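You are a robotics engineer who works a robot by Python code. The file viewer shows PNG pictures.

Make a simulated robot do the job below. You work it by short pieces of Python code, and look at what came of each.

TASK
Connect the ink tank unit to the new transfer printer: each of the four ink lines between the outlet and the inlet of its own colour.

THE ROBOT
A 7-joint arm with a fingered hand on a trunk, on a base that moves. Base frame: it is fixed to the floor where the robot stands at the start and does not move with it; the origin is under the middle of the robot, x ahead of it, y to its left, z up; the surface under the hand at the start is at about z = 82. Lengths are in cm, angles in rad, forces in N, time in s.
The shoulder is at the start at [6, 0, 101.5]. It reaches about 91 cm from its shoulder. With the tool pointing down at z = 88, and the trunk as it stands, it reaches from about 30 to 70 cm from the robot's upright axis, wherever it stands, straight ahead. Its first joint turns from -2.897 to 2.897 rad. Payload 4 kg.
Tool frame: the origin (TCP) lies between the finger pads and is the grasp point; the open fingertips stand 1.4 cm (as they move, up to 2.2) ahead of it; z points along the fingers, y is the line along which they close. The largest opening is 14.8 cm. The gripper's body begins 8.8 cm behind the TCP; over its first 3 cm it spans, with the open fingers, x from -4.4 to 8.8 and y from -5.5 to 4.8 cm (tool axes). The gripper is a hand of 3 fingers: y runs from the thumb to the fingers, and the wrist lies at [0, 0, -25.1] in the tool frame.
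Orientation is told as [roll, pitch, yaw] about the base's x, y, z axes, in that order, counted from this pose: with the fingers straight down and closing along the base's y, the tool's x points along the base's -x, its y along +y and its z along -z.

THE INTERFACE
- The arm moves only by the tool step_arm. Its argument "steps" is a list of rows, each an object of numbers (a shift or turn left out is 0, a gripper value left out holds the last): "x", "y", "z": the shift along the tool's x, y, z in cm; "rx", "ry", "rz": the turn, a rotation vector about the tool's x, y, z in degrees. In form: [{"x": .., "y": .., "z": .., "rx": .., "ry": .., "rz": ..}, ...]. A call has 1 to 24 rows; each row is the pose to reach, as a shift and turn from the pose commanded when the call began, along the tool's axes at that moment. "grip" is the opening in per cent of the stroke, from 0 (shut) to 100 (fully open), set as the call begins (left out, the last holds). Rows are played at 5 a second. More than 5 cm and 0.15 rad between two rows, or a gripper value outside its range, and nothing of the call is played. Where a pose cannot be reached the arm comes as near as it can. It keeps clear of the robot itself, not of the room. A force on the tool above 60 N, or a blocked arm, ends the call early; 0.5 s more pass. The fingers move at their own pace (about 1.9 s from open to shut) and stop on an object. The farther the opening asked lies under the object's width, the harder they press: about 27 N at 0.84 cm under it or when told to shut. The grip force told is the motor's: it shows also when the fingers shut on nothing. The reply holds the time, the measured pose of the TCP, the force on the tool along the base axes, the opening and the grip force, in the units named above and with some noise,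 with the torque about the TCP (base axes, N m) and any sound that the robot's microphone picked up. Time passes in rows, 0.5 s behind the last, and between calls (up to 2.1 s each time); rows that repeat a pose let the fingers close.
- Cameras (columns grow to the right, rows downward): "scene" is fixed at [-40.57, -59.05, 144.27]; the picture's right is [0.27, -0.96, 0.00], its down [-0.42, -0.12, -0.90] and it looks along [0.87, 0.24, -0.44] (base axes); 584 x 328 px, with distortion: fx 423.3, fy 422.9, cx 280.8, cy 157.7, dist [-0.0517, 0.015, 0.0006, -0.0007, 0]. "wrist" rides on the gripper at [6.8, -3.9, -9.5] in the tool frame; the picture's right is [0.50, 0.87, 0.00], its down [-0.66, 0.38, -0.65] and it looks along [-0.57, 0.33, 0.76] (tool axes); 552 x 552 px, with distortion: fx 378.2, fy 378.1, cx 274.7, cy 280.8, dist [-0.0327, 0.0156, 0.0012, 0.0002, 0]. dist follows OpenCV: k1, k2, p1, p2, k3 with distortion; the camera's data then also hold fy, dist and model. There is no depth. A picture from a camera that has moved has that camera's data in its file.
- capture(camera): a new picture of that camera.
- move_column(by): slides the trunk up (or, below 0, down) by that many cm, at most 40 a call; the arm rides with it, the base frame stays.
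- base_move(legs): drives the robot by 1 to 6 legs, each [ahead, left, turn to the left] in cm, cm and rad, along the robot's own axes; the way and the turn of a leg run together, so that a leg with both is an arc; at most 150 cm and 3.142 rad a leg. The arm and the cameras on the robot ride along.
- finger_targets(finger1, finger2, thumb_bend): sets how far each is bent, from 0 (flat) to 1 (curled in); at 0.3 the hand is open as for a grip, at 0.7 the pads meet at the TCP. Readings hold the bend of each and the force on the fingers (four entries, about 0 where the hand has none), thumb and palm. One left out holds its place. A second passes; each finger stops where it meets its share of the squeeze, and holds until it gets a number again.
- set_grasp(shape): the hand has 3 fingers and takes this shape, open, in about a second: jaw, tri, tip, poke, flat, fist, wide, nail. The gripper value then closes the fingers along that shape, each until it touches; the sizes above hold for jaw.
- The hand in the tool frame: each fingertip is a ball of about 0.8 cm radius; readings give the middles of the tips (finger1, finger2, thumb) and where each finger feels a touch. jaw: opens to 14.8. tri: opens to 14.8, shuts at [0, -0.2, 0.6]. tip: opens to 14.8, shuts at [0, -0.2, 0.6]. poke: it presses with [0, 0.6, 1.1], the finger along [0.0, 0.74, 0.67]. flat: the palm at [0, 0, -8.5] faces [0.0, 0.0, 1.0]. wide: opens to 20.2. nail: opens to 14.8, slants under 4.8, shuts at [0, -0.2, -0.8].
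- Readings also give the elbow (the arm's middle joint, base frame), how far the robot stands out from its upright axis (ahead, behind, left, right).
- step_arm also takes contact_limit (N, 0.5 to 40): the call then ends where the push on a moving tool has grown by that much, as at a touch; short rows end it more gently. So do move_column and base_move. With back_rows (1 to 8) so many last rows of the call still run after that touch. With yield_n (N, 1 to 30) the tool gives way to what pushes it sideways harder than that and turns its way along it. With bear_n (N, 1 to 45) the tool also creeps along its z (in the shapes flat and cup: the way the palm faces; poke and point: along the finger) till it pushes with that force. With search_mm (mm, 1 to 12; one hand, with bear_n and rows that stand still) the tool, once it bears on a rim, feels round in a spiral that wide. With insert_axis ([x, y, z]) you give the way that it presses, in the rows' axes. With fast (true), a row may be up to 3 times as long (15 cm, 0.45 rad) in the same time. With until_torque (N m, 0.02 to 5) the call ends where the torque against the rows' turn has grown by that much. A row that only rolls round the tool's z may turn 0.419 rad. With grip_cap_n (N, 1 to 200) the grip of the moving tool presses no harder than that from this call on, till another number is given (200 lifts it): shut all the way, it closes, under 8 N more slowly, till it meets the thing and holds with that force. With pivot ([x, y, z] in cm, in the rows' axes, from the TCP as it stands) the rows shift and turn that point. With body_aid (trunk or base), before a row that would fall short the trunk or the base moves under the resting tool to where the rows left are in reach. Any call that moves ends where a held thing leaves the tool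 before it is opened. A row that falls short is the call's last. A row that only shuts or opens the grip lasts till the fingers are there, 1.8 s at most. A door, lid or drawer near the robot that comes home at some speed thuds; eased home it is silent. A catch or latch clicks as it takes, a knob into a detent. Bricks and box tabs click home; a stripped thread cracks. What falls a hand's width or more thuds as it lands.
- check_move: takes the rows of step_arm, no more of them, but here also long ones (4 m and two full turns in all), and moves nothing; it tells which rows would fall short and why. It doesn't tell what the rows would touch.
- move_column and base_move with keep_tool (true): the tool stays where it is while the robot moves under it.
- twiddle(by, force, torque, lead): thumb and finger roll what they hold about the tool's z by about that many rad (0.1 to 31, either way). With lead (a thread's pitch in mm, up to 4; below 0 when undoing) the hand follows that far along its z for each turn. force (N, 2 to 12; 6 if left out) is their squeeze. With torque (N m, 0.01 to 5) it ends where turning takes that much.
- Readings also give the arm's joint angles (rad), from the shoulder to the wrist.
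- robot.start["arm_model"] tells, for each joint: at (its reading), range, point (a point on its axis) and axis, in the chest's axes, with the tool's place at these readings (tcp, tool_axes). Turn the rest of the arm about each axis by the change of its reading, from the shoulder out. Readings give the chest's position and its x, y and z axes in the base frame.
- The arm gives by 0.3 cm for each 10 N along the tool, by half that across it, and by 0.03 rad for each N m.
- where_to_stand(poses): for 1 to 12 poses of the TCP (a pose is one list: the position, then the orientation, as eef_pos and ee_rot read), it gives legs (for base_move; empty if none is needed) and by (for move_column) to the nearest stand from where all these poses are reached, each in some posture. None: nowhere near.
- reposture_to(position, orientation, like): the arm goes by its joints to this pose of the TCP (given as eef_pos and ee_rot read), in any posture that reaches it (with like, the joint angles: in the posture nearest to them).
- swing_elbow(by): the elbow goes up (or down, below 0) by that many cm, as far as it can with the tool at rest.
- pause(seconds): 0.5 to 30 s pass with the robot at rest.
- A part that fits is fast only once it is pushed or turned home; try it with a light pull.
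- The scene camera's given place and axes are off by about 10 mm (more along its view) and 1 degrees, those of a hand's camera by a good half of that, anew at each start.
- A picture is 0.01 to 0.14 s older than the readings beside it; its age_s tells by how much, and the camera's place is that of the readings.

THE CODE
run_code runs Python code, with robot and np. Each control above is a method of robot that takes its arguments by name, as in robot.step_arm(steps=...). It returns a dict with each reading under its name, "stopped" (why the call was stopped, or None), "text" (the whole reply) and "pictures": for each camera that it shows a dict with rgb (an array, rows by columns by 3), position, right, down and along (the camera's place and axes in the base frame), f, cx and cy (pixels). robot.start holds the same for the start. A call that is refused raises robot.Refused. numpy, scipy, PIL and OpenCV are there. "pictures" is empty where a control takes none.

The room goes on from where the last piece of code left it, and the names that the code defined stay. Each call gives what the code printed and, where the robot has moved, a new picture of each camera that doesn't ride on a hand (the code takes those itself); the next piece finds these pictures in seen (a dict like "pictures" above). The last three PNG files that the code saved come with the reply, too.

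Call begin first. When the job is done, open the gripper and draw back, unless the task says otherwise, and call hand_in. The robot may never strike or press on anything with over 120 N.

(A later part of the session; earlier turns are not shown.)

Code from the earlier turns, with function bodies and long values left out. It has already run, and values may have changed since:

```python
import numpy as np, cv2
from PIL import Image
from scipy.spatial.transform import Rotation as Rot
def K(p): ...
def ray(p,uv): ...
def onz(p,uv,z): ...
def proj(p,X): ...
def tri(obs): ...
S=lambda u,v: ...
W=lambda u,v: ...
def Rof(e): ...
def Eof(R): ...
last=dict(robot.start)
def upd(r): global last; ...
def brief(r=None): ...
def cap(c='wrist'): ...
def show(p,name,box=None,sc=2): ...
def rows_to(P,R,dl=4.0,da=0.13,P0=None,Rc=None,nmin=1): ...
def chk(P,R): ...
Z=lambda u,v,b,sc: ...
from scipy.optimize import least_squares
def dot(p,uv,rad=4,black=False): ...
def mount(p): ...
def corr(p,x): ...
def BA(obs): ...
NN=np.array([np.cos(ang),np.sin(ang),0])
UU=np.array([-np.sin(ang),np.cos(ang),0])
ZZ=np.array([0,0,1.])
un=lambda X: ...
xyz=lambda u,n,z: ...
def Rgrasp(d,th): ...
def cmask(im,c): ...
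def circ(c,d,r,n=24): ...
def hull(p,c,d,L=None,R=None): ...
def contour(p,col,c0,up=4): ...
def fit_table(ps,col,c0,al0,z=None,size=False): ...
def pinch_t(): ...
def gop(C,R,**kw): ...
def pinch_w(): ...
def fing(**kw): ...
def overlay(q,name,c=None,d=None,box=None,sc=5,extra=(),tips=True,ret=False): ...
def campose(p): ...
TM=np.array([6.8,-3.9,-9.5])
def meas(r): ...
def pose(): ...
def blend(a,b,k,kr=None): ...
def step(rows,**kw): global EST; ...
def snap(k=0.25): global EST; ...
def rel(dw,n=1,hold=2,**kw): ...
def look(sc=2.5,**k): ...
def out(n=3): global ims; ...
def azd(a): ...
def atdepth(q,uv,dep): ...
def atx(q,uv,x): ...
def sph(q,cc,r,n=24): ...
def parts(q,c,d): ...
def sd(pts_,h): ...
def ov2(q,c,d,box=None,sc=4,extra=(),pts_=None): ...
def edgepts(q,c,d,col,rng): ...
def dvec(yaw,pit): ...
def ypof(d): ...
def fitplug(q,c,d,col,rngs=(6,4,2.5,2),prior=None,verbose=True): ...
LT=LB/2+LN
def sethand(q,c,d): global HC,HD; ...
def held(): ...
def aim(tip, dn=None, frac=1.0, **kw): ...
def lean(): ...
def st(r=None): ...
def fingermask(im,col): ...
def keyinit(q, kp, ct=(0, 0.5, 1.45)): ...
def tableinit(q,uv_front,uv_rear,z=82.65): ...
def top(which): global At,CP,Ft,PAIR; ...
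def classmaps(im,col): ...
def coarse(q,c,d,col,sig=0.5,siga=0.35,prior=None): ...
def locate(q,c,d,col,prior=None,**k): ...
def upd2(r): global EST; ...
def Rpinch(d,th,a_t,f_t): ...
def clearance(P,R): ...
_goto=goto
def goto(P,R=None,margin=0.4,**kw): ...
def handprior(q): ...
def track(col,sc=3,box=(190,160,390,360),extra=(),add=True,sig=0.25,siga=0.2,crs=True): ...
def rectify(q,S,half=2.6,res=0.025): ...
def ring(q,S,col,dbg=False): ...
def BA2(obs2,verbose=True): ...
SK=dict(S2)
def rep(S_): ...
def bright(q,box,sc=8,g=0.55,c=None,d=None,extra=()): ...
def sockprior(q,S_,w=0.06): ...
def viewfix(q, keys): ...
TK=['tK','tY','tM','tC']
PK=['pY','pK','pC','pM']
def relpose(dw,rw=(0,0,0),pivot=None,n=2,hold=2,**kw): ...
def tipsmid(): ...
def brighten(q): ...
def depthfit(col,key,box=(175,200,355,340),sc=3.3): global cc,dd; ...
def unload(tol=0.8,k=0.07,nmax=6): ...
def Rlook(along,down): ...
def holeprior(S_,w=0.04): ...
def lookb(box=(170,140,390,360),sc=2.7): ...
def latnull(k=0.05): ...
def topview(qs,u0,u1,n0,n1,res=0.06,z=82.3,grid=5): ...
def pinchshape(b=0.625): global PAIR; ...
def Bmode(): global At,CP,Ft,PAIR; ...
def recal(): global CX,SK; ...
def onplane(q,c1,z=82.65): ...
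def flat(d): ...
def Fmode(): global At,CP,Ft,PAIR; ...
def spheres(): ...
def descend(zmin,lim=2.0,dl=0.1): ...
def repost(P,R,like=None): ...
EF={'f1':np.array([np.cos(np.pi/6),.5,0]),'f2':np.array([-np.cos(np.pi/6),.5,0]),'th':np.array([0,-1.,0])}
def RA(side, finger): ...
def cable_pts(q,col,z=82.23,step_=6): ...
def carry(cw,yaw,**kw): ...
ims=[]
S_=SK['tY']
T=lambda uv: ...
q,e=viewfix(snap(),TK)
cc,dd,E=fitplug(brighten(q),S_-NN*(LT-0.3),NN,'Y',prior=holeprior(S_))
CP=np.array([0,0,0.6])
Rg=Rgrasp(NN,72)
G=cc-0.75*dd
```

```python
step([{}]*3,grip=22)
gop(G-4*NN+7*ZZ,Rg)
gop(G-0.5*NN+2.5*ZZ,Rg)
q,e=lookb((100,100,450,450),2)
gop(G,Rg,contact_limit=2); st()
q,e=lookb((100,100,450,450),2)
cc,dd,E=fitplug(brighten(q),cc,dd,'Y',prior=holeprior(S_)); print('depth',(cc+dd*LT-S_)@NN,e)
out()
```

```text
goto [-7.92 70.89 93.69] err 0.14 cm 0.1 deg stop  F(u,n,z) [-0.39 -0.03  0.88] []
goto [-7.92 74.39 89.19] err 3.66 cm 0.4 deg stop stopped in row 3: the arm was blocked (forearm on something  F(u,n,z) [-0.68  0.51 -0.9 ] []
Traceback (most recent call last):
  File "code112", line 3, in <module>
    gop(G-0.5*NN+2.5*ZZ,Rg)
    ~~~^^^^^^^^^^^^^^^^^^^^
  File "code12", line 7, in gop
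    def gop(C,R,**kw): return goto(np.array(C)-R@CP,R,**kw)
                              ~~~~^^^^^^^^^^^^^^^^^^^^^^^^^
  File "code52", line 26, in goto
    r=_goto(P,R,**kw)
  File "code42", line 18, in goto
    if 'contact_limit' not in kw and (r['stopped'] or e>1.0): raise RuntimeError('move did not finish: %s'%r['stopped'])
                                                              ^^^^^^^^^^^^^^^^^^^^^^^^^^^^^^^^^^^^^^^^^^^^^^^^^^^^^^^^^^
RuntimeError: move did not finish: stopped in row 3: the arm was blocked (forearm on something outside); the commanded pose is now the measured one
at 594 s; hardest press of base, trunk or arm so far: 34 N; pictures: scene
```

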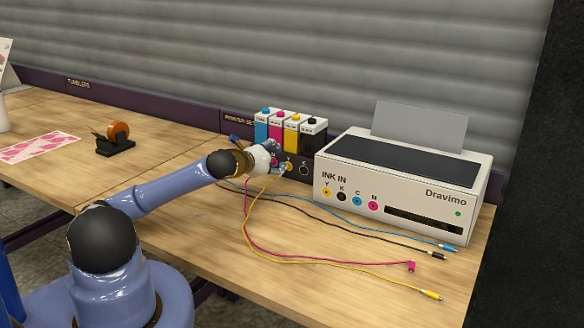

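```python
print(last['text'])
print('elbow',un(np.array(last['elbow'])))
r=rel(ZZ*3,n=2); print(r['stopped'],un(np.array(r['elbow'])),r['joint angles'])
print(robot.start['arm_model'])
```

```text
time_s: 593.6
eef_pos: [66.56, -27.1, 91.36]
ee_rot: [0.984, 0.966, -2.352]
ft_force: [0.3, -0.8, -0.9]
torque: [0.0, -0.01, -0.02]
opening: 3.24
gripper_force: 0.1
shape: tip
bend: [0.61, 0.61, 0.61]
finger forces: [0.0, 0.0, 0.0, 0.0, 0.0, 0.0]
fingertips: [[2.03, 1.17, 0.6], [-2.12, 1.2, 0.59], [-0.01, -2.42, 0.59]]
joint angles: [-1.138, 2.033, -1.78, 2.176, 2.829, 1.166, 0.133]
elbow: [29.91, 6.01, 87.13]
joints allow a turn about the tool's z of: [3.665, -3.142]
the forearm leant on something, up to 42 N
trunk travel left (down, up): [-44.9, 14.1]
robot x, y, heading: [1.67, -13.14, -0.278]
stands out: [69.0, 33.2, 34.3, 27.4]
chest position: [1.55, -12.93, 101.44]
chest axes: [[0.9613, -0.2755, -0.0001], [0.2755, 0.9613, -0.0001], [0.0001, 0.0001, 1.0]]
hardest press of base, trunk or arm so far: 34 N
stops so far: 1
stopped in row 3: the arm was blocked (forearm on something outside); the commanded pose is now the measured one
elbow [14.12 27.05 87.13]
None [15.87 27.45 92.54] [-1.143, 1.866, -1.765, 2.18, 2.751, 1.161, 0.012]
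{'at': [-0.95574, -0.41504, -1.02224, 1.66557, -0.35413, 1.69384, -1.64253], 'range': [[-2.86234, 2.86234], [-1.46608, 2.05949], [-2.56563, 2.56563], [0.03491, 2.56563], [-2.86234, 2.86234], [-2.00713, 2.00713], [-3.00197, 3.00197]], 'point': [[6.0, 0.0, -16.17], [6.0, 0.0, 0.02], [3.65, -3.33, 9.26], [1.72, -11.46, 31.59], [11.45, -13.43, 36.26], [33.22, -14.99, 38.96], [33.22, -14.99, 31.96]], 'axis': [[0.0, 0.0, -1.0], [-0.8167, 0.577, 0.0], [-0.2327, -0.3294, 0.9151], [0.0247, 0.9386, 0.3441], [0.9899, -0.071, 0.1228], [0.0716, 0.9974, 0.0], [0.0001, 0.0, -1.0]], 'slides': [False, False, False, False, False, False, False], 'tcp': [33.22, -14.99, 13.89], 'tool_axes': [[-1.0, -0.0001, -0.0001], [-0.0001, 1.0, 0.0], [0.0001, 0.0, -1.0]]}
at 594 s; hardest press of base, trunk or arm so far: 34 N; pictures: scene
```

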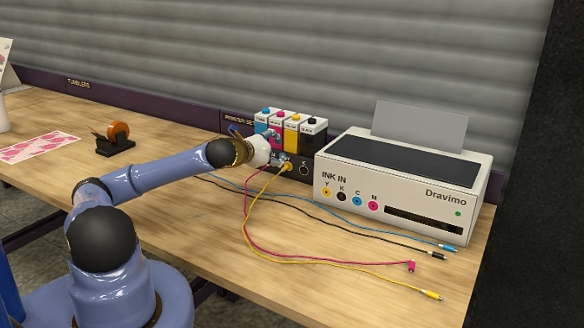

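```python
AM=robot.start['arm_model']; Q0=np.array(AM['at']); RG=np.array(AM['range']); JP=np.array(AM['point']); JA=np.array(AM['axis']); JA/=np.linalg.norm(JA,axis=1)[:,None]
def fk(qq,chest=None):
    R=np.eye(3); t=np.zeros(3); pts=[]
    for i in range(7):
        pts.append(R@JP[i]+t)
        Ri=Rot.from_rotvec(JA[i]*(qq[i]-Q0[i])).as_matrix(); t=t+R@(JP[i]-Ri@JP[i]); R=R@Ri
    cp,ca=chest or (np.array(last['chest position']),np.array(last['chest axes']).T)
    return cp+ca@(R@np.array(AM['tcp'])+t), ca@R@np.array(AM['tool_axes']).T, np.array([cp+ca@p for p in pts])
P_,R_,pts=fk(last['joint angles']); print(P_-pose()[0],np.degrees(Rot.from_matrix(R_.T@pose()[1]).as_rotvec()),pts[3],last['elbow'])
def iks(P,R,chest=None,n=60,seed=0):
    rs=np.random.RandomState(seed); sol=[]
    for i in range(n):
        q0=RG[:,0]+(RG[:,1]-RG[:,0])*rs.uniform(0.1,0.9,7)
        def f(x):
            p,r,_=fk(x,chest); return np.r_[(p-P)/10,Rot.from_matrix(r.T@R).as_rotvec()]
        s=least_squares(f,q0,bounds=(RG[:,0],RG[:,1]),max_nfev=40)
        if s.cost<1e-5: sol.append((s.x,un(fk(s.x,chest)[2][3]),np.min(np.minimum(s.x-RG[:,0],RG[:,1]-s.x))))
    return sorted(sol,key=lambda s:-s[1][2])
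for s in iks(G-Rg@CP,Rg): print(s[0],s[1],'%.2f'%s[2])
```

```text
[-0.07  0.05 -0.01] [-0.04 -0.07  0.01] [30.86  7.81 92.41] [30.79, 7.58, 92.54]
[-0.17  0.76 -0.09  2.03  0.11 -0.9   1.07] [ -7.71  36.31 123.45] 0.53
[ 0.01  0.76  0.13  2.03  0.14 -0.91  0.9 ] [-11.73  36.7  123.39] 0.53
[-0.23  0.76 -0.16  2.03  0.1  -0.89  1.13] [ -6.49  36.17 123.34] 0.53
[ 0.08  0.77  0.21  2.03  0.14 -0.92  0.84] [-13.25  36.82 123.21] 0.53
[-0.31  0.78 -0.25  2.03  0.09 -0.89  1.2 ] [ -4.76  35.95 123.09] 0.53
[ 0.2   0.79  0.35  2.03  0.16 -0.94  0.73] [-15.84  36.99 122.7 ] 0.53
[ 0.21  0.8   0.36  2.03  0.16 -0.94  0.73] [-16.02  37.   122.65] 0.53
[-0.52  0.84 -0.5   2.03  0.05 -0.88  1.42] [  0.02  35.23 121.74] 0.53
[-0.58  0.87 -0.59  2.03  0.03 -0.87  1.49] [  1.68  34.94 121.03] 0.53
[ 0.4   0.87  0.59  2.03  0.18 -0.96  0.53] [-20.62  37.17 120.99] 0.53
[-0.62  0.88 -0.63  2.03  0.02 -0.87  1.54] [  2.54  34.78 120.6 ] 0.53
[-0.63  0.89 -0.64  2.03  0.02 -0.87  1.55] [  2.88  34.71 120.43] 0.53
[ 0.46  0.9   0.67  2.03  0.18 -0.98  0.45] [-22.34  37.18 120.11] 0.53
[-0.67  0.92 -0.7   2.03  0.01 -0.87  1.61] [  3.99  34.49 119.79] 0.53
[ 0.48  0.92  0.7   2.03  0.19 -0.98  0.43] [-22.89  37.18 119.79] 0.53
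[-0.68  0.92 -0.71  2.03  0.01 -0.87  1.63] [  4.33  34.42 119.58] 0.53
[ 0.5   0.93  0.72  2.03  0.19 -0.98  0.41] [-23.38  37.18 119.49] 0.53
[ 0.55  0.97  0.79  2.03  0.19 -0.99  0.33] [-24.96  37.15 118.43] 0.53
[ 0.63  1.05  0.9   2.03  0.2  -1.02  0.21] [-27.46  37.03 116.36] 0.53
[-2.45 -1.12 -2.15  2.03  0.2  -1.03  0.1 ] [-29.48  36.87 114.27] 0.34
[ 0.69  1.13  0.99  2.03  0.2  -1.03  0.09] [-29.49  36.86 114.25] 0.53
[-2.44 -1.13 -2.14  2.03  0.2  -1.03  0.09] [-29.55  36.86 114.19] 0.34
[-0.92  1.17 -1.04  2.03 -0.07 -0.88  2.05] [ 11.4   32.54 112.97] 0.53
[-0.92  1.18 -1.05  2.03 -0.07 -0.88  2.06] [ 11.52  32.5  112.79] 0.53
[-2.35 -1.29 -1.99  2.03  0.19 -1.07 -0.13] [-32.8   36.34 109.41] 0.18
[ 2.15 -1.31  1.97  2.03 -0.11 -0.9   2.26] [ 13.8   31.58 108.87] 0.16
[ 0.82  1.37  1.22  2.03  0.19 -1.09 -0.22] [-33.9   36.03 107.03] 0.53
at 594 s; hardest press of base, trunk or arm so far: 34 N; pictures: none, as the robot has not moved
```

```python
def ik(P,R,like,chest=None,w=0.02):
    like=np.array(like,float)
    def f(x,w):
        p,r,_=fk(x,chest); return np.r_[(p-P)/10,Rot.from_matrix(r.T@R).as_rotvec(),w*(x-like)]
    s=least_squares(f,np.clip(like,RG[:,0]+.01,RG[:,1]-.01),bounds=(RG[:,0],RG[:,1]),args=(w,))
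    s=least_squares(f,s.x,bounds=(RG[:,0],RG[:,1]),args=(1e-4,))
    return s.x,np.linalg.norm(s.fun[:6])
def jpath(q0,q1,verbose=False):
    worst=(99,''); ez=999; lo=999
    for s_ in np.linspace(0,1,25):
        p,r,pts=fk(np.array(q0)+(np.array(q1)-q0)*s_); c=clearance(p,r); worst=min(worst,c); ez=min(ez,pts[3][2]); lo=min(lo,p[2])
        if verbose: print(un(p),c,un(pts[3]))
    return worst,ez,lo
def _goto_guard(P,R,**kw):
    # long or turning moves go in pieces with a look at the elbow between them
    P0,R0_=pose(); rv=Rot.from_matrix(R0_.T@R).as_rotvec(); n=int(np.ceil(max(np.linalg.norm(rv)/0.27,np.linalg.norm(P-P0)/12,1e-6)))
    if n>1:
        t=chk(P,R)
        if not t.startswith('every row'): raise RuntimeError(t)
    for i in range(1,n):
        k2={k:v for k,v in kw.items() if k not in('hold','quiet','check')}
        r=_goto0(P0+(P-P0)*i/n,R0_@Rot.from_rotvec(rv*i/n).as_matrix(),hold=0,quiet=True,check=False,**k2)
        if r['stopped']: return r
        if last['elbow'][2]<ELMIN: raise RuntimeError('elbow low %s %s'%(un(np.array(last['elbow'])),last['joint angles']))
    r=_goto0(P,R,**kw)
    if last['elbow'][2]<ELMIN+3: print('!! elbow low',un(np.array(last['elbow'])),last['joint angles'])
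    return r
goto(pose()[0]+ZZ*6-NN*2); print(un(np.array(last['elbow'])),last['joint angles'])
goto(pose()[0]+ZZ*6-NN*4); print(un(np.array(last['elbow'])),last['joint angles'])
if '_goto0' not in globals(): _goto0=_goto
_goto=_goto_guard; ELMIN=104
QAX=[-0.17,0.76,-0.09,2.03,0.11,-0.9,1.07]
Pt=G-8*NN+14*ZZ-Rg@CP
q1,e=ik(Pt,Rg,QAX); print(q1,e,jpath(last['joint angles'],q1,True))
```

```text
goto [ -7.45  69.48 100.34] err 0.07 cm 0.1 deg stop  F(u,n,z) [-0.15 -0.47  0.15] []
[17.4  27.4  98.56] [-1.164, 1.698, -1.859, 2.229, 2.574, 1.213, -0.04]
goto [ -7.47  65.45 106.34] err 0.04 cm 0.0 deg stop  F(u,n,z) [ 0.17 -0.26  0.35] []
[ 18.57  25.73 102.36] [-1.204, 1.587, -2.019, 2.295, 2.381, 1.297, -0.045]
[ -7.42  65.59 106.23] (np.float64(11.661617828223598), 'f2-tank') [ 18.36  25.93 102.29]
[-12.7   65.26 102.52] (np.float64(7.294331198366903), 'f2-printer') [ 17.58  27.23 103.92]
[-17.26  64.13  98.73] (np.float64(4.590499017490872), 'f1-printer') [ 16.68  28.45 105.53]
[-21.04  62.39  95.01] (np.float64(5.120849648988136), 'f1-printer') [ 15.67  29.56 107.13]
[-24.06  60.22  91.48] (np.float64(7.203350341909783), 'f1dj-printer') [ 14.57  30.56 108.71]
[-26.35  57.82  88.26] (np.float64(9.125111622443077), 'cam-printer') [ 13.39  31.45 110.27]
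[-27.99  55.37  85.42] (np.float64(7.73271644980592), 'palm-table') [ 12.14  32.21 111.81]
[-29.09  53.02  82.97] (np.float64(5.729895218239207), 'palm-table') [ 10.82  32.84 113.32]
[-29.75  50.91  80.94] (np.float64(4.00633525797825), 'palm-table') [  9.45  33.34 114.81]
[-30.06  49.14  79.3 ] (np.float64(2.5659736085656135), 'palm-table') [  8.05  33.7  116.28]
[-30.09  47.81  78.02] (np.float64(1.4043131372486783), 'palm-table') [  6.62  33.92 117.72]
[-29.92  46.97  77.08] (np.float64(0.5135393766050669), 'palm-table') [  5.17  33.99 119.13]
[-29.57  46.65  76.44] (np.float64(-0.11263338753725805), 'palm-table') [  3.72  33.91 120.51]
[-29.05  46.87  76.1 ] (np.float64(-0.47499132565657476), 'palm-table') [  2.28  33.69 121.85]
[-28.36  47.63  76.05] (np.float64(-0.5662247659160045), 'palm-table') [  0.85  33.31 123.15]
[-27.48  48.89  76.32] (np.float64(-0.3700473001403566), 'palm-table') [ -0.55  32.79 124.42]
[-26.38  50.6   76.96] (np.float64(0.13782387149721842), 'palm-table') [ -1.9   32.12 125.64]
[-25.04  52.68  78.03] (np.float64(0.9868925318397999), 'palm-table') [ -3.2   31.31 126.81]
[-23.43  55.04  79.57] (np.float64(2.207586436956902), 'palm-table') [ -4.43  30.35 127.92]
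[-21.54  57.55  81.66] (np.float64(3.825893431883017), 'palm-table') [ -5.59  29.26 128.98]
[-19.35  60.06  84.33] (np.float64(5.857521808169764), 'palm-table') [ -6.66  28.04 129.97]
[-16.88  62.42  87.61] (np.float64(5.724999069064503), 'f1-printer') [ -7.64  26.69 130.89]
[-14.14  64.45  91.47] (np.float64(6.450286893766039), 'f1-printer') [ -8.5   25.23 131.73]
[-11.14  66.    95.86] (np.float64(7.49958639144346), 'f2dj-printer') [ -9.25  23.66 132.5 ]
[ -7.92  66.89 100.69] (np.float64(9.022095838354025), 'f1-tank') [ -9.87  21.99 133.17]
[-0.21  0.23 -0.1   2.32  0.17 -0.67  0.97] 7.467221604594898e-09 ((np.float64(-0.5662247659160045), 'palm-table'), np.float64(102.28968479013292), np.float64(76.0489979582376))
at 597 s; hardest press of base, trunk or arm so far: 34 N; pictures: scene
```

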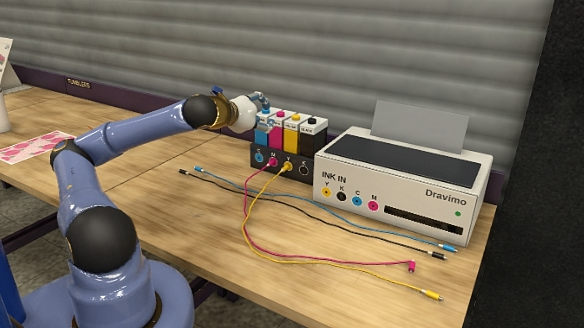

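```python
ELMIN=98
goto(xyz(-8,63,98),Rgrasp(NN,10)); print(un(np.array(last['elbow'])),last['joint angles'])
r=upd2(robot.swing_elbow(by=25)); print(r['stopped'],un(np.array(last['elbow'])),last['joint angles'])
ELMIN=108
```

```text
goto [-8. 63. 98.] err 0.04 cm 0.2 deg stop  F(u,n,z) [-0.03  0.01  0.06] []
[ 10.61  33.77 112.43] [-0.885, 1.26, -1.857, 1.548, 1.375, 1.721, 0.321]
None [ -4.96  26.99 130.22] [-0.529, 0.456, -0.618, 1.548, 0.302, 1.049, 0.904]
at 603 s; hardest press of base, trunk or arm so far: 34 N; pictures: scene
```

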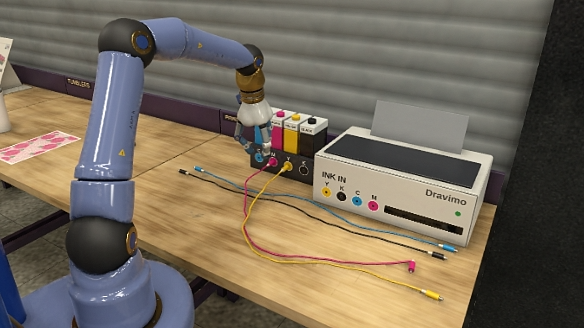

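```python
Pt=G-6*NN+9*ZZ-Rg@CP
q1,e=ik(Pt,Rg,QAX); w=jpath(last['joint angles'],q1); print(q1,e,w)
def jgo(P,R,like,margin=2.0):
    q1,e=ik(P,R,like); w=jpath(last['joint angles'],q1)
    if e>1e-3 or w[0][0]<margin or w[1]<106 or w[2]<min(88.5,P[2]-0.5,pose()[0][2]-0.5): raise RuntimeError('jgo %s %s %s'%(q1,e,w))
    repost(P,R,[float(v) for v in q1])
jgo(Pt,Rg,QAX)
```

```text
[-0.2   0.41 -0.1   2.27  0.14 -0.79  1.02] 3.809424000364733e-09 ((np.float64(4.599790527134701), 'f1dj-tank'), np.float64(130.25635806170138), np.float64(92.21613332590553))
repost None [-0.218, 0.412, -0.112, 2.272, 0.143, -0.796, 1.03] elbow [ -8.92  27.3  130.91]
at 606 s; hardest press of base, trunk or arm so far: 34 N; pictures: scene
```

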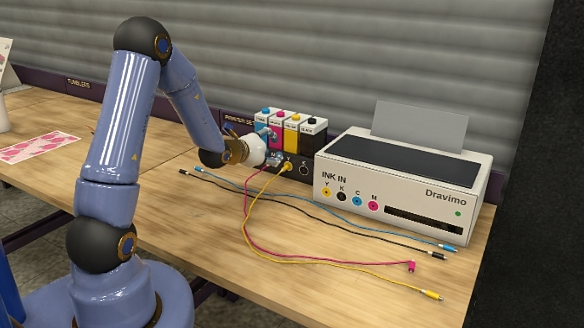

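```python
gop(G-0.5*NN+2.5*ZZ,Rg)
q,e=lookb((100,100,450,450),2)
gop(G,Rg,contact_limit=2); st(); print(un(np.array(last['elbow'])))
q,e=lookb((100,100,450,450),2)
cc,dd,E=fitplug(brighten(q),cc,dd,'Y',prior=holeprior(S_)); print('depth',(cc+dd*LT-S_)@NN,e)
out()
```

```text
goto [-7.92 74.39 89.19] err 0.08 cm 0.2 deg stop  F(u,n,z) [ 0.25  0.48 -0.51] []
goto [-7.92 74.89 86.69] err 0.14 cm 0.2 deg stop  F(u,n,z) [ 0.   -0.2  -0.19] []
t 608.5 pinch [-7.92 75.43 86.5 ] F [ 0.   -0.2  -0.19] op 3.24 gf 0.0 tips [[2.03, 1.17, 0.6], [-2.12, 1.2, 0.59], [-0.01, -2.42, 0.59]] ff [0.1, 0.0, 0.0, 0.0, 0.0, 0.0] touch None stop  []
[ -8.86  36.54 123.35]
fit Y centre [-7.83 76.11 86.54] tool [0.18 0.05 1.29] yaw -0.9 pitch 0.5 tip [-7.87 78.36 86.56] med 0.23 [150, 13, 61]
depth 0.24631963762302553 [ 0.   -0.   -0.08]
at 608 s; hardest press of base, trunk or arm so far: 34 N; pictures: scene, w.png
```

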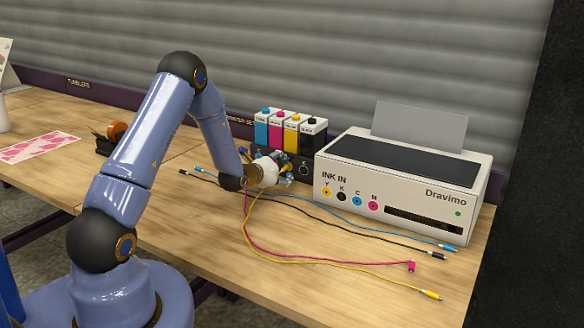

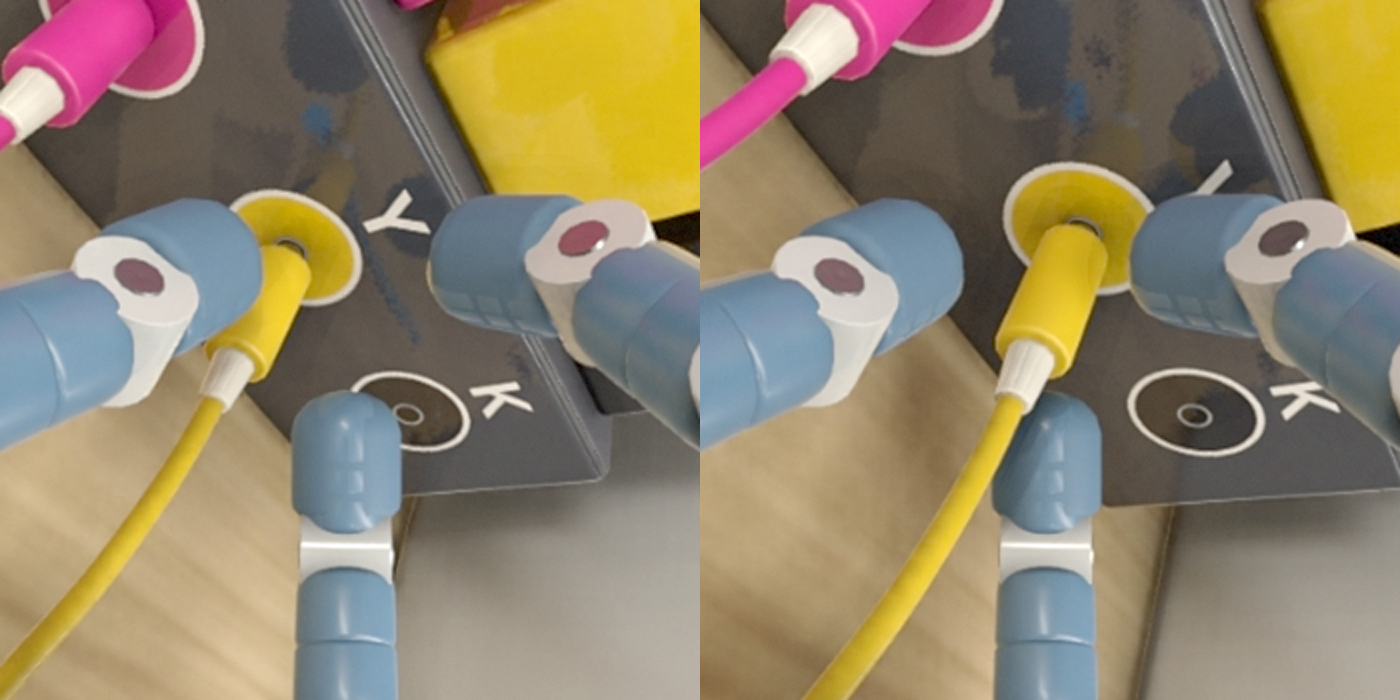

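```python
def heard(r=None): return [l for l in (r or last)['text'].split('\n') if any(w in l.lower() for w in ('sound','heard','click','thud','snap'))]
def Fm(): return un(np.array(last.get('mean force',last['ft_force'])))
def pushhome(nmax=12,fmax=20):
    for i in range(nmax):
        r=rel(NN*0.18+latnull(),n=2,hold=3); h=heard()
        print(i,'n %.2f'%un(pinch_w())[1],'F',Fm(),'ff',r['finger forces'],h,(r['stopped'] or '')[:50])
        if any('snap' in l or 'click' in l for l in h): return True
        if Fm()[1]<-fmax or r['stopped']: return False
    return False
rel(NN*0.1)
step([{}]*8,grip=0,grip_cap_n=18); st()
ok=pushhome()
q,e=lookb((150,150,400,400),3)
cc,dd,E=fitplug(brighten(q),S_-NN*1.35,NN,'Y',prior=holeprior(S_)); print('depth',(cc+dd*LT-S_)@NN,e)
out()
```

```text
t 611.9 pinch [-7.88 75.55 86.51] F [-0.02  0.92  0.88] op 0.79 gf 17.8 tips [[1.0, 0.58, 0.67], [-0.96, 0.7, 0.6], [-0.05, -1.07, 0.53]] ff [18.2, 16.2, 0.0, 0.0, 16.3, 0.0] touch [[0.58, 0.44, 0.71], [-0.6, 0.39, 0.47], [0.03, -0.67, 0.56]] stop  []
0 n 75.73 F [ 0.05 -1.23  1.38] ff [18.7, 17.0, 0.0, 0.0, 16.2, 0.0] [] 
1 n 75.88 F [ 0.66 -6.09  1.2 ] ff [19.3, 17.3, 0.1, 0.0, 17.1, 0.0] [] 
2 n 76.01 F [-0.2  -8.76  0.96] ff [19.2, 18.3, 0.0, 0.1, 17.3, 0.0] [] 
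3 n 76.14 F [ -0.1  -11.43   0.71] ff [19.8, 19.2, 0.0, 0.1, 17.5, 0.0] [] 
4 n 76.26 F [-0.03 -9.24  0.41] ff [19.5, 19.2, 0.1, 0.0, 17.4, 0.0] [] 
5 n 76.42 F [  0.06 -10.14   0.09] ff [19.5, 19.2, 0.1, 0.1, 17.6, 0.1] ['heard: snap'] 
fit Y centre [-7.94 76.78 86.6 ] tool [ 0.14 -0.01  0.98] yaw -0.9 pitch -4.5 tip [-7.98 79.02 86.43] med 0.21 [30, 1, 56]
depth 0.9033072437762961 [ 0.15 -0.    0.09]
at 619 s; hardest press of base, trunk or arm so far: 34 N; pictures: scene, w.png
```

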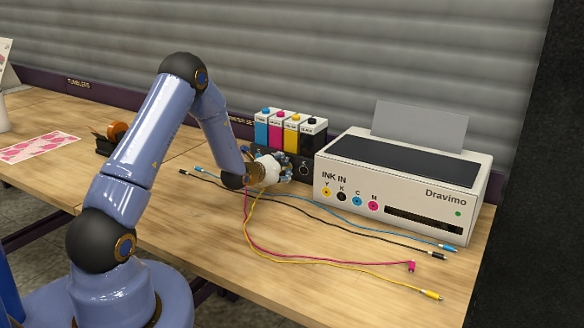

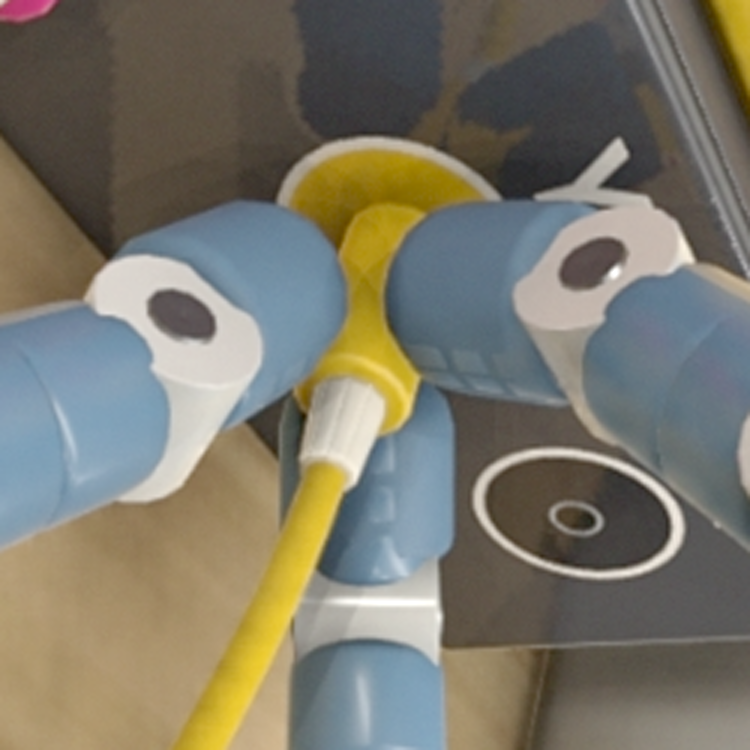

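```python
def finish(col,key):
    S_=SK[key]
    rel(NN*0.12+latnull(),n=2,hold=3); print('more',Fm(),heard())
    unload()
    for i in range(4):
        rel(-NN*0.12+latnull(),n=1,hold=3); print('pull',Fm(),heard())
        if Fm()[1]>3.5: break
    unload()
    step([{}]*5,grip=22); st()
    q,e=viewfix(snap(),TK if key[0]=='t' else PK); q2=brighten(q)
    cc,dd,E=fitplug(q2,S_-NN*1.35,NN,col,prior=holeprior(S_)); print('depth %.2f'%((cc+dd*LT-S_)@NN),e)
    ims.append(ov2(q2,cc,dd,(180,150,380,350),3.5,pts_=E))
finish('Y','tY')
goto(pose()[0]-2*NN+0.5*ZZ); goto(pose()[0]-4*NN+8*ZZ)
q=snap(); show(brighten(q),'full.png',sc=1.5)
out()
```

```text
more [  0.33 -11.47   0.17] []
   F [-0.09 -1.91 -2.04] T [-0.96  0.28 -1.  ]
   F [-0.6   2.13  1.18] T [-7.    0.99 -2.  ]
   F [-0.55  0.37  0.02] T [-3.16 -0.12 -1.  ]
pull [0.16 1.26 0.68] []
pull [-0.01  5.12 -0.54] []
   F [ 0.49 -2.18  0.83] T [-4.28 -3.96  2.  ]
   F [-0.03 -1.07 -0.96] T [0.56 1.92 4.  ]
   F [-0.3   0.64 -0.48] T [-1.92  0.56  2.  ]
   F [0.41 0.42 0.73] T [0. 0. 1.]
   F [0.17 0.37 0.71] T [-3.28  3.04  0.  ]
   F [-0.35  0.41 -0.66] T [ 1.08 -3.44  1.  ]
t 631.9 pinch [-7.89 76.24 86.63] F [-0.17 -0.21 -0.36] op 3.26 gf 0.0 tips [[2.19, 1.12, 0.66], [-2.22, 1.14, 0.62], [0.02, -2.39, 0.56]] ff [0.1, 0.0, 0.0, 0.0, 0.0, 0.1] touch None stop  []
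fit Y centre [-7.9  76.76 86.62] tool [0.08 0.02 1.12] yaw -1.2 pitch -3.7 tip [-7.95 79.   86.47] med 0.24 [155, 6, 61]
depth 0.89 [ 0.05 -0.   -0.06]
goto [-7.89 73.67 87.33] err 0.16 cm 0.1 deg stop  F(u,n,z) [ 0.22 -0.49  0.69] []
goto [-7.89 69.7  95.34] err 0.20 cm 0.1 deg stop  F(u,n,z) [ 0.01 -0.29  0.2 ] []
at 634 s; hardest press of base, trunk or arm so far: 34 N; pictures: scene, full.png, w.png
```

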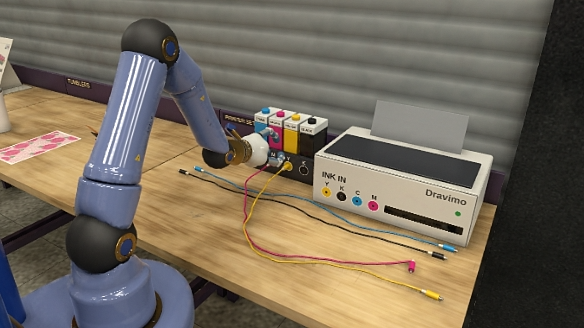

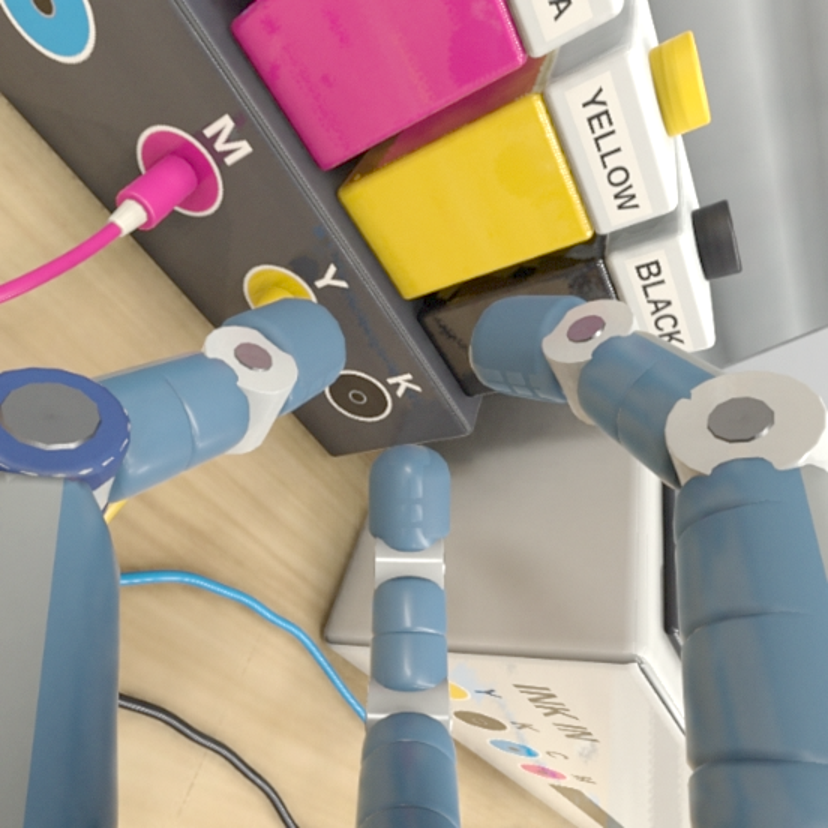

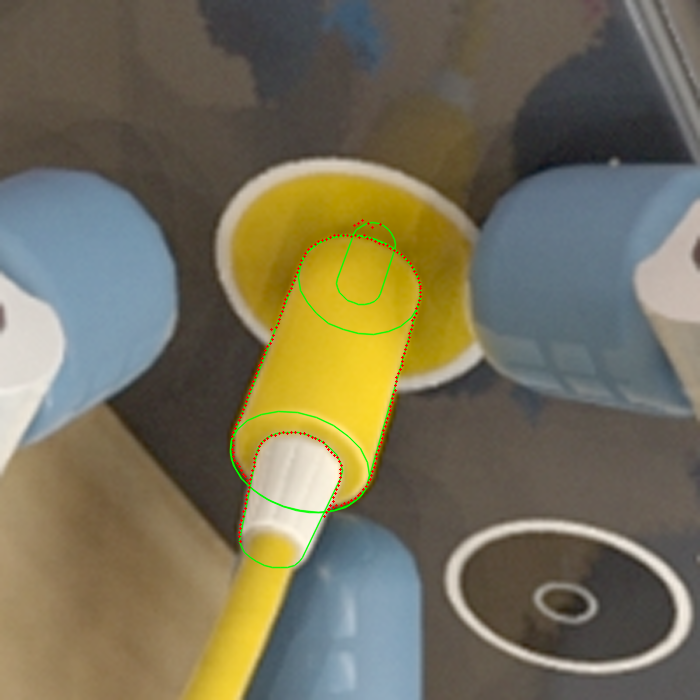

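```python
goto(pose()[0]-4*NN+5*ZZ)
QV=[-0.3,0.5,-0.1,1.5,0.1,1.1,0.3]
Bmode(); Rv=Rgrasp(NN,0)
jgo(xyz(-6,60,100),Rv,QV)
qa=snap()
goto(xyz(12,60,100)); qb=snap()
Image.fromarray(topview([qb,qa],-30,30,45,82,res=0.045)).save('w.png')
Image.fromarray(np.hstack([qa['rgb'],qb['rgb']])).save('full.png')
print(last['joint angles'],un(np.array(last['elbow'])))
```

```text
goto [ -7.9   65.8  100.29] err 0.23 cm 0.0 deg stop  F(u,n,z) [ 0.37 -0.59  0.5 ] []
repost None [-0.171, 0.428, -0.077, 1.422, 0.035, 1.292, 0.096] elbow [ -9.42  28.06 130.52]
goto [ 12.  60. 100.] err 0.19 cm 0.1 deg stop  F(u,n,z) [0.75 0.17 0.39] []
[-0.457, 0.606, -0.009, 1.129, 0.005, 1.407, 0.452] [ -2.17  30.93 127.02]
at 640 s; hardest press of base, trunk or arm so far: 34 N; pictures: scene, w.png, full.png
```

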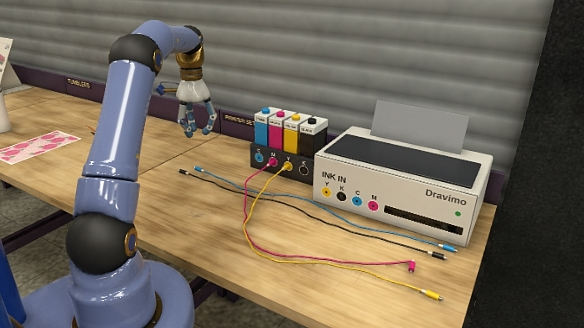

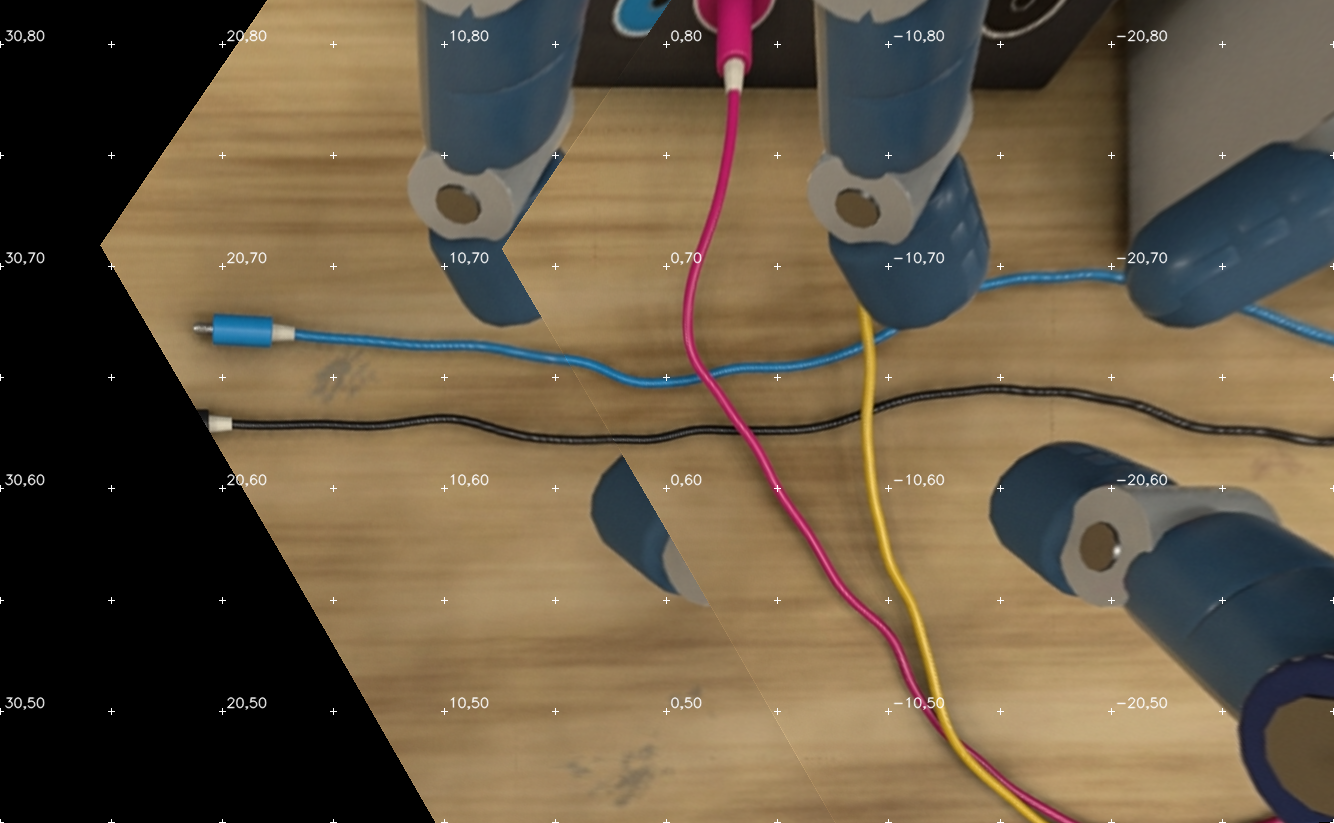

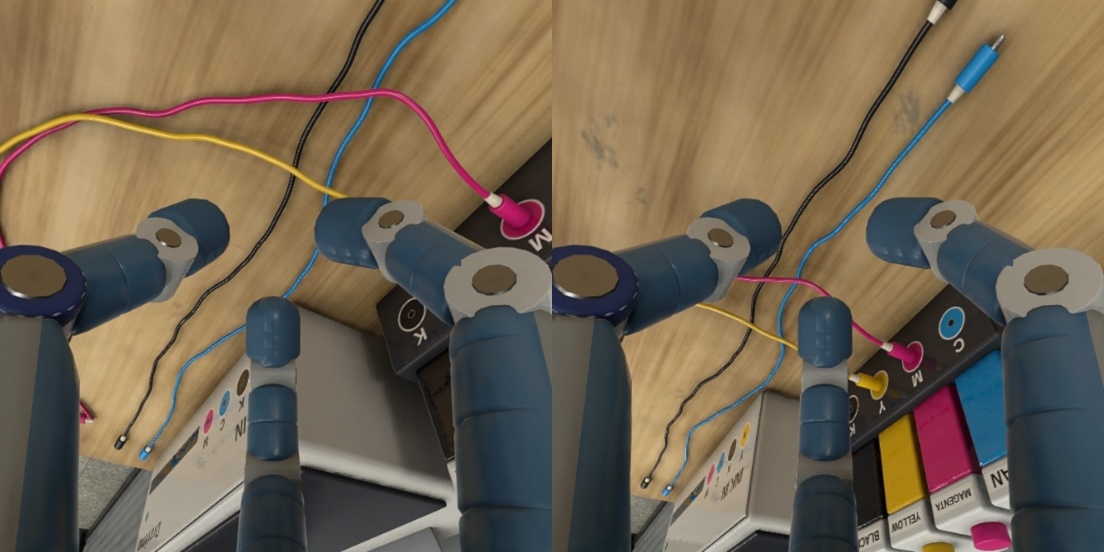

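```python
upd(robot.set_grasp(shape='nail')); step([{}]*8,grip=17,grip_cap_n=200)
c0=xyz(21.9,62.9,82.65); d0=UU.copy()
def aopts(c,d,dyaw=0):
    for sg in (1,-1):
        for f in ('f1','f2','th'):
            side=sg*np.cross(ZZ,d); R=RA(side,f); cp=0.5*EF[f]+[0,0,-0.8]
            P=c-R@cp; q1,e=ik(P,R,last['joint angles'])
            print(sg,f,'q',q1,'e %.3f'%e,'clear %.1f %s'%clearance(P,R),'cam at',un(P+R@TM))
aopts(c0,d0)
```

```text
1 f1 q [-0.43  1.07  0.35  0.88 -0.32  1.23 -1.38] e 0.000 clear 6.6 palm-table cam at [15.12 59.46 91.35]
1 f2 q [-0.72  1.07 -0.36  0.88  0.34  1.24  2.52] e 0.000 clear 6.6 palm-table cam at [21.88 71.24 91.35]
1 th q [-0.57  1.05 -0.01  0.88  0.01  1.21  0.57] e 0.000 clear 6.6 palm-table cam at [28.7  59.5  91.35]
-1 f1 q [-0.67  1.02 -0.2   0.95  0.18  1.18  1.54] e 0.000 clear 6.6 palm-table cam at [28.68 66.34 91.35]
-1 f2 q [-0.49  1.02  0.19  0.95 -0.17  1.18 -0.39] e 0.000 clear 6.6 palm-table cam at [21.92 54.56 91.35]
-1 th q [-0.35  1.07  0.53  0.95 -0.49  1.23 -2.34] e 0.000 clear 6.6 palm-table cam at [15.1  66.3  91.35]
at 645 s; hardest press of base, trunk or arm so far: 34 N; pictures: scene
```

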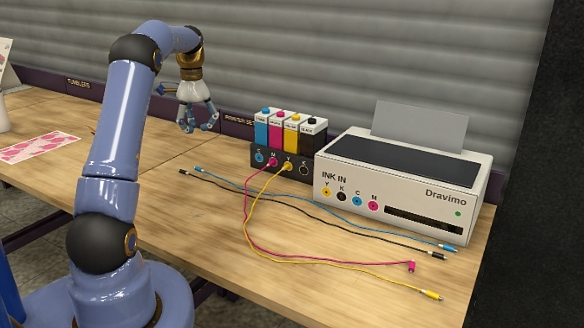

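```python
def ahover(c,d,col,sg,f,h=3.0,z=82.65):
    global CP,Rg
    CP=0.5*EF[f]+np.array([0,0,-0.8]); Rg=RA(sg*np.cross(ZZ,flat(d)),f)
    gop(np.array([c[0],c[1],z+h]),Rg)
    q=snap(); qq=brighten(q) if col=='K' and False else q
    c2,d2,E=locate(qq,c,d,col); uv=proj(q,c2)[0].astype(int)
    b=np.clip(uv-90,0,552-180); ims.append(ov2(brighten(q),c2,d2,(b[0],b[1],b[0]+180,b[1]+180),3.3,pts_=E))
    c2=onplane(q,c2,z); print('on plane',un(c2)); return q,c2,flat(d2)
gop(xyz(18,62,92),RA(np.cross(ZZ,d0),'f1'))
q,c1,d1=ahover(c0,d0,'K',1,'f1',3.5)
q,c1,d1=ahover(c1,d1,'K',1,'f1',1.6)
out()
```

```text
goto [17.39 62.35 92.6 ] err 0.10 cm 0.2 deg stop  F(u,n,z) [-0.03  0.24 -0.07] []
goto [21.9  63.4  85.35] err 0.23 cm 0.3 deg stop  F(u,n,z) [ 0.33  0.14 -0.28] []
fit K centre [22.12 63.   82.26] tool [0.34 0.32 3.18] yaw 90.9 pitch 2.3 tip [24.37 62.97 82.35] med 0.01 [127, 2, 61]
on plane [21.9  62.9  82.65]
goto [21.91 63.4  83.45] err 0.25 cm 0.4 deg stop  F(u,n,z) [ 0.04  0.23 -0.5 ] []
fit K centre [22.17 63.03 82.29] tool [0.24 0.42 1.08] yaw 91.1 pitch 2.2 tip [24.41 62.99 82.38] med 0.24 [123, 18, 74]
on plane [21.92 62.91 82.65]
at 655 s; hardest press of base, trunk or arm so far: 34 N; pictures: scene, w.png
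```

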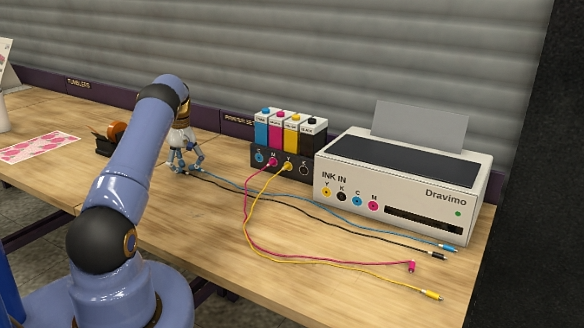

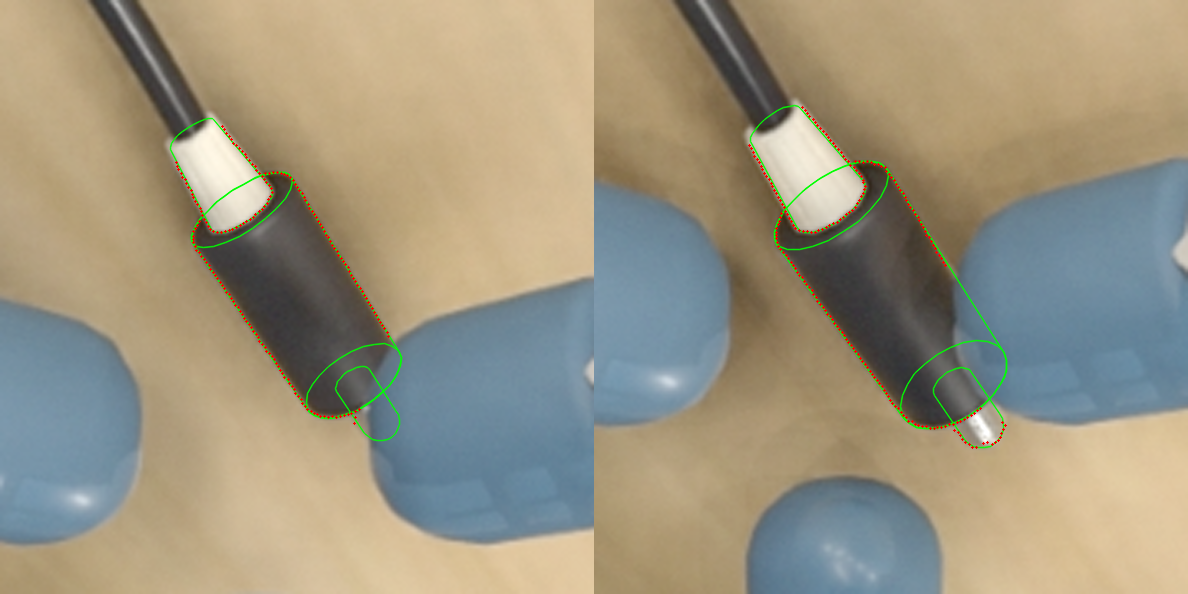

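```python
def agrab(c,col):
    gop(np.array([c[0],c[1],83.4]),Rg)
    t=descend(82.0,2.5,0.15); print('touch',t,un(pinch_w()))
    step([{}]*8,grip=0,grip_cap_n=6,bear_n=3); st()
    rel(ZZ*1.6,n=2); st()
agrab(c1+0.1*UU+0.05*NN,'K')
q=snap(); c,d,E=locate(q,pinch_w(),d1,'K'); sethand(q,c,d); ims.append(ov2(brighten(q),c,d,(170,140,390,360),3,pts_=E)); out()
```

```text
goto [22.03 63.46 82.6 ] err 0.16 cm 0.5 deg stop  F(u,n,z) [-0.26  0.15  0.07] []
touch True [22.   62.87 82.86]
t 659.5 pinch [22.06 62.89 82.62] F [ 0.24 -0.27  1.69] op 1.48 gf 5.1 tips [[1.3, 0.64, -1.03], [-1.2, 0.59, -1.0], [0.0, -1.31, -1.03]] ff [4.9, 3.3, 0.0, 0.1, 2.1, 0.0] touch [[1.01, 0.47, -0.74], [-0.54, 0.6, -1.07], [0.19, -1.17, -0.67]] stop  []
t 660.4 pinch [22.06 62.89 84.21] F [0.21 0.04 0.05] op 1.35 gf 4.2 tips [[1.23, 0.6, -0.95], [-1.16, 0.53, -1.0], [0.0, -1.31, -1.03]] ff [3.2, 2.6, 0.0, 0.0, 1.0, 0.0] touch [[0.88, 0.47, -0.8], [-0.59, 0.62, -0.9], [0.37, -1.13, -0.9]] stop  []
fit K centre [21.6  63.11 84.13] tool [ 0.53 -0.27 -0.73] yaw 87.7 pitch 1.4 tip [23.85 63.2  84.18] med 0.25 [37, 12, 73]
at 660 s; hardest press of base, trunk or arm so far: 34 N; pictures: scene, w.png
```

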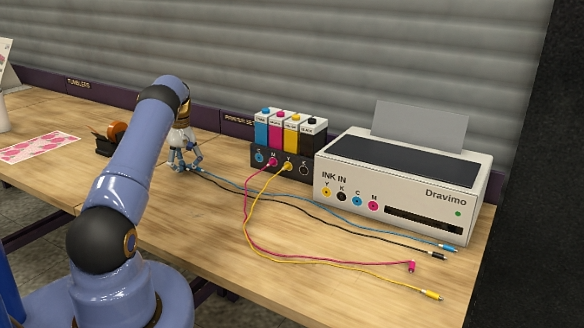

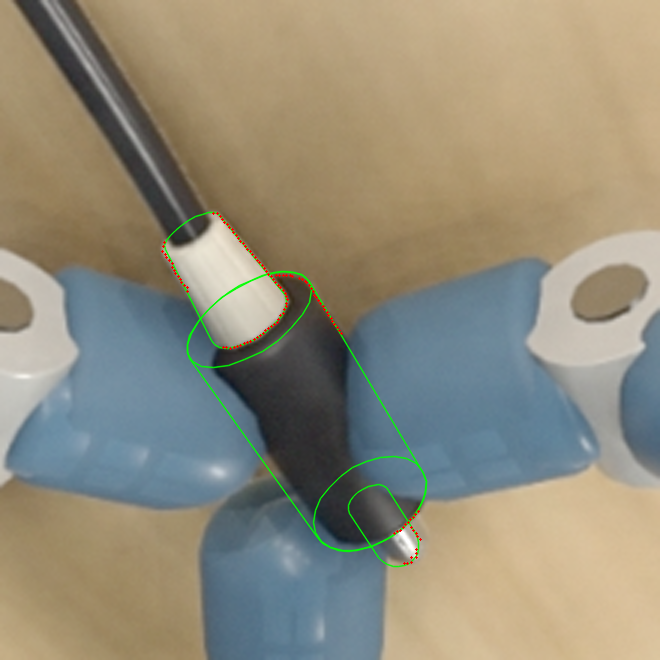

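```python
carry(xyz(20.5,60,87),np.radians(90))
carry(xyz(16,54,87),np.radians(75))
carry(xyz(11,56,86),np.radians(45))
carry(xyz(9.5,62,85.5),np.radians(45))
carry(xyz(12,66.4,84.6),np.radians(45)); st()
q=snap(); c,d,E=locate(q,*held(),'K'); sethand(q,c,d); ims.append(ov2(brighten(q),c,d,(0,0,552,552),1.6,pts_=E))
pts=cable_pts(q,'C'); pts=pts[(pts[:,0]>4)&(pts[:,0]<17)&(np.abs(pts[:,1]-66.5)<2)]; print(np.round(pts[np.argsort(pts[:,0])][::8],2))
out()
```

```text
goto [21.01 60.29 86.27] err 0.26 cm 0.2 deg stop  F(u,n,z) [ 0.05 -0.46  0.26] []
goto [16.42 54.42 86.27] err 0.23 cm 0.3 deg stop  F(u,n,z) [-0.3  -0.17 -0.2 ] []
goto [11.15 56.57 85.27] err 0.10 cm 0.2 deg stop  F(u,n,z) [-0.07 -0.03  0.24] []
goto [ 9.65 62.57 84.77] err 0.13 cm 0.3 deg stop  F(u,n,z) [0.08 0.16 0.17] []
goto [12.15 66.97 83.87] err 0.12 cm 0.2 deg stop  F(u,n,z) [0.16 0.24 0.25] []
t 667.4 pinch [12.47 66.62 84.66] F [0.16 0.24 0.25] op 1.39 gf 6.7 tips [[1.2, 0.6, -0.98], [-1.12, 0.59, -0.99], [0.0, -1.31, -1.03]] ff [5.1, 3.8, 0.0, 0.1, 1.4, 0.1] touch [[0.89, 0.4, -0.92], [-0.51, 0.58, -1.04], [0.35, -1.03, -1.05]] stop  []
fit K centre [11.92 66.25 84.78] tool [ 0.66 -0.37 -0.93] yaw 46.2 pitch -0.7 tip [13.55 67.8  84.75] med 0.23 [24, 12, 64]
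[[ 4.04 65.71 82.23]
 [ 4.26 65.74 82.23]
 [ 4.4  65.76 82.23]
 [ 4.63 66.07 82.23]
 [ 4.75 65.8  82.23]
 [ 4.97 66.09 82.23]
 [ 5.08 66.09 82.23]
 [ 5.28 66.13 82.23]
 [ 5.51 66.16 82.23]
 [ 5.78 65.94 82.23]
 [ 6.01 65.96 82.23]
 [ 6.16 65.99 82.23]
 [ 6.37 66.02 82.23]
 [ 6.55 66.07 82.23]
 [ 6.75 66.4  82.23]
 [ 6.95 66.16 82.23]
 [ 7.13 66.2  82.23]
 [ 7.29 66.23 82.23]
 [ 7.47 66.54 82.23]
 [ 7.7  66.58 82.23]
 [ 7.89 66.33 82.23]
 [ 8.12 66.37 82.23]
 [ 8.35 66.64 82.23]
 [ 8.58 66.65 82.23]
 [ 8.72 66.68 82.23]
 [ 8.88 66.67 82.23]
 [ 9.04 66.66 82.23]
 [ 9.52 66.54 82.23]
 [ 9.94 66.45 82.23]
 [12.3  66.57 82.23]]
at 667 s; hardest press of base, trunk or arm so far: 34 N; pictures: scene, w.png
```

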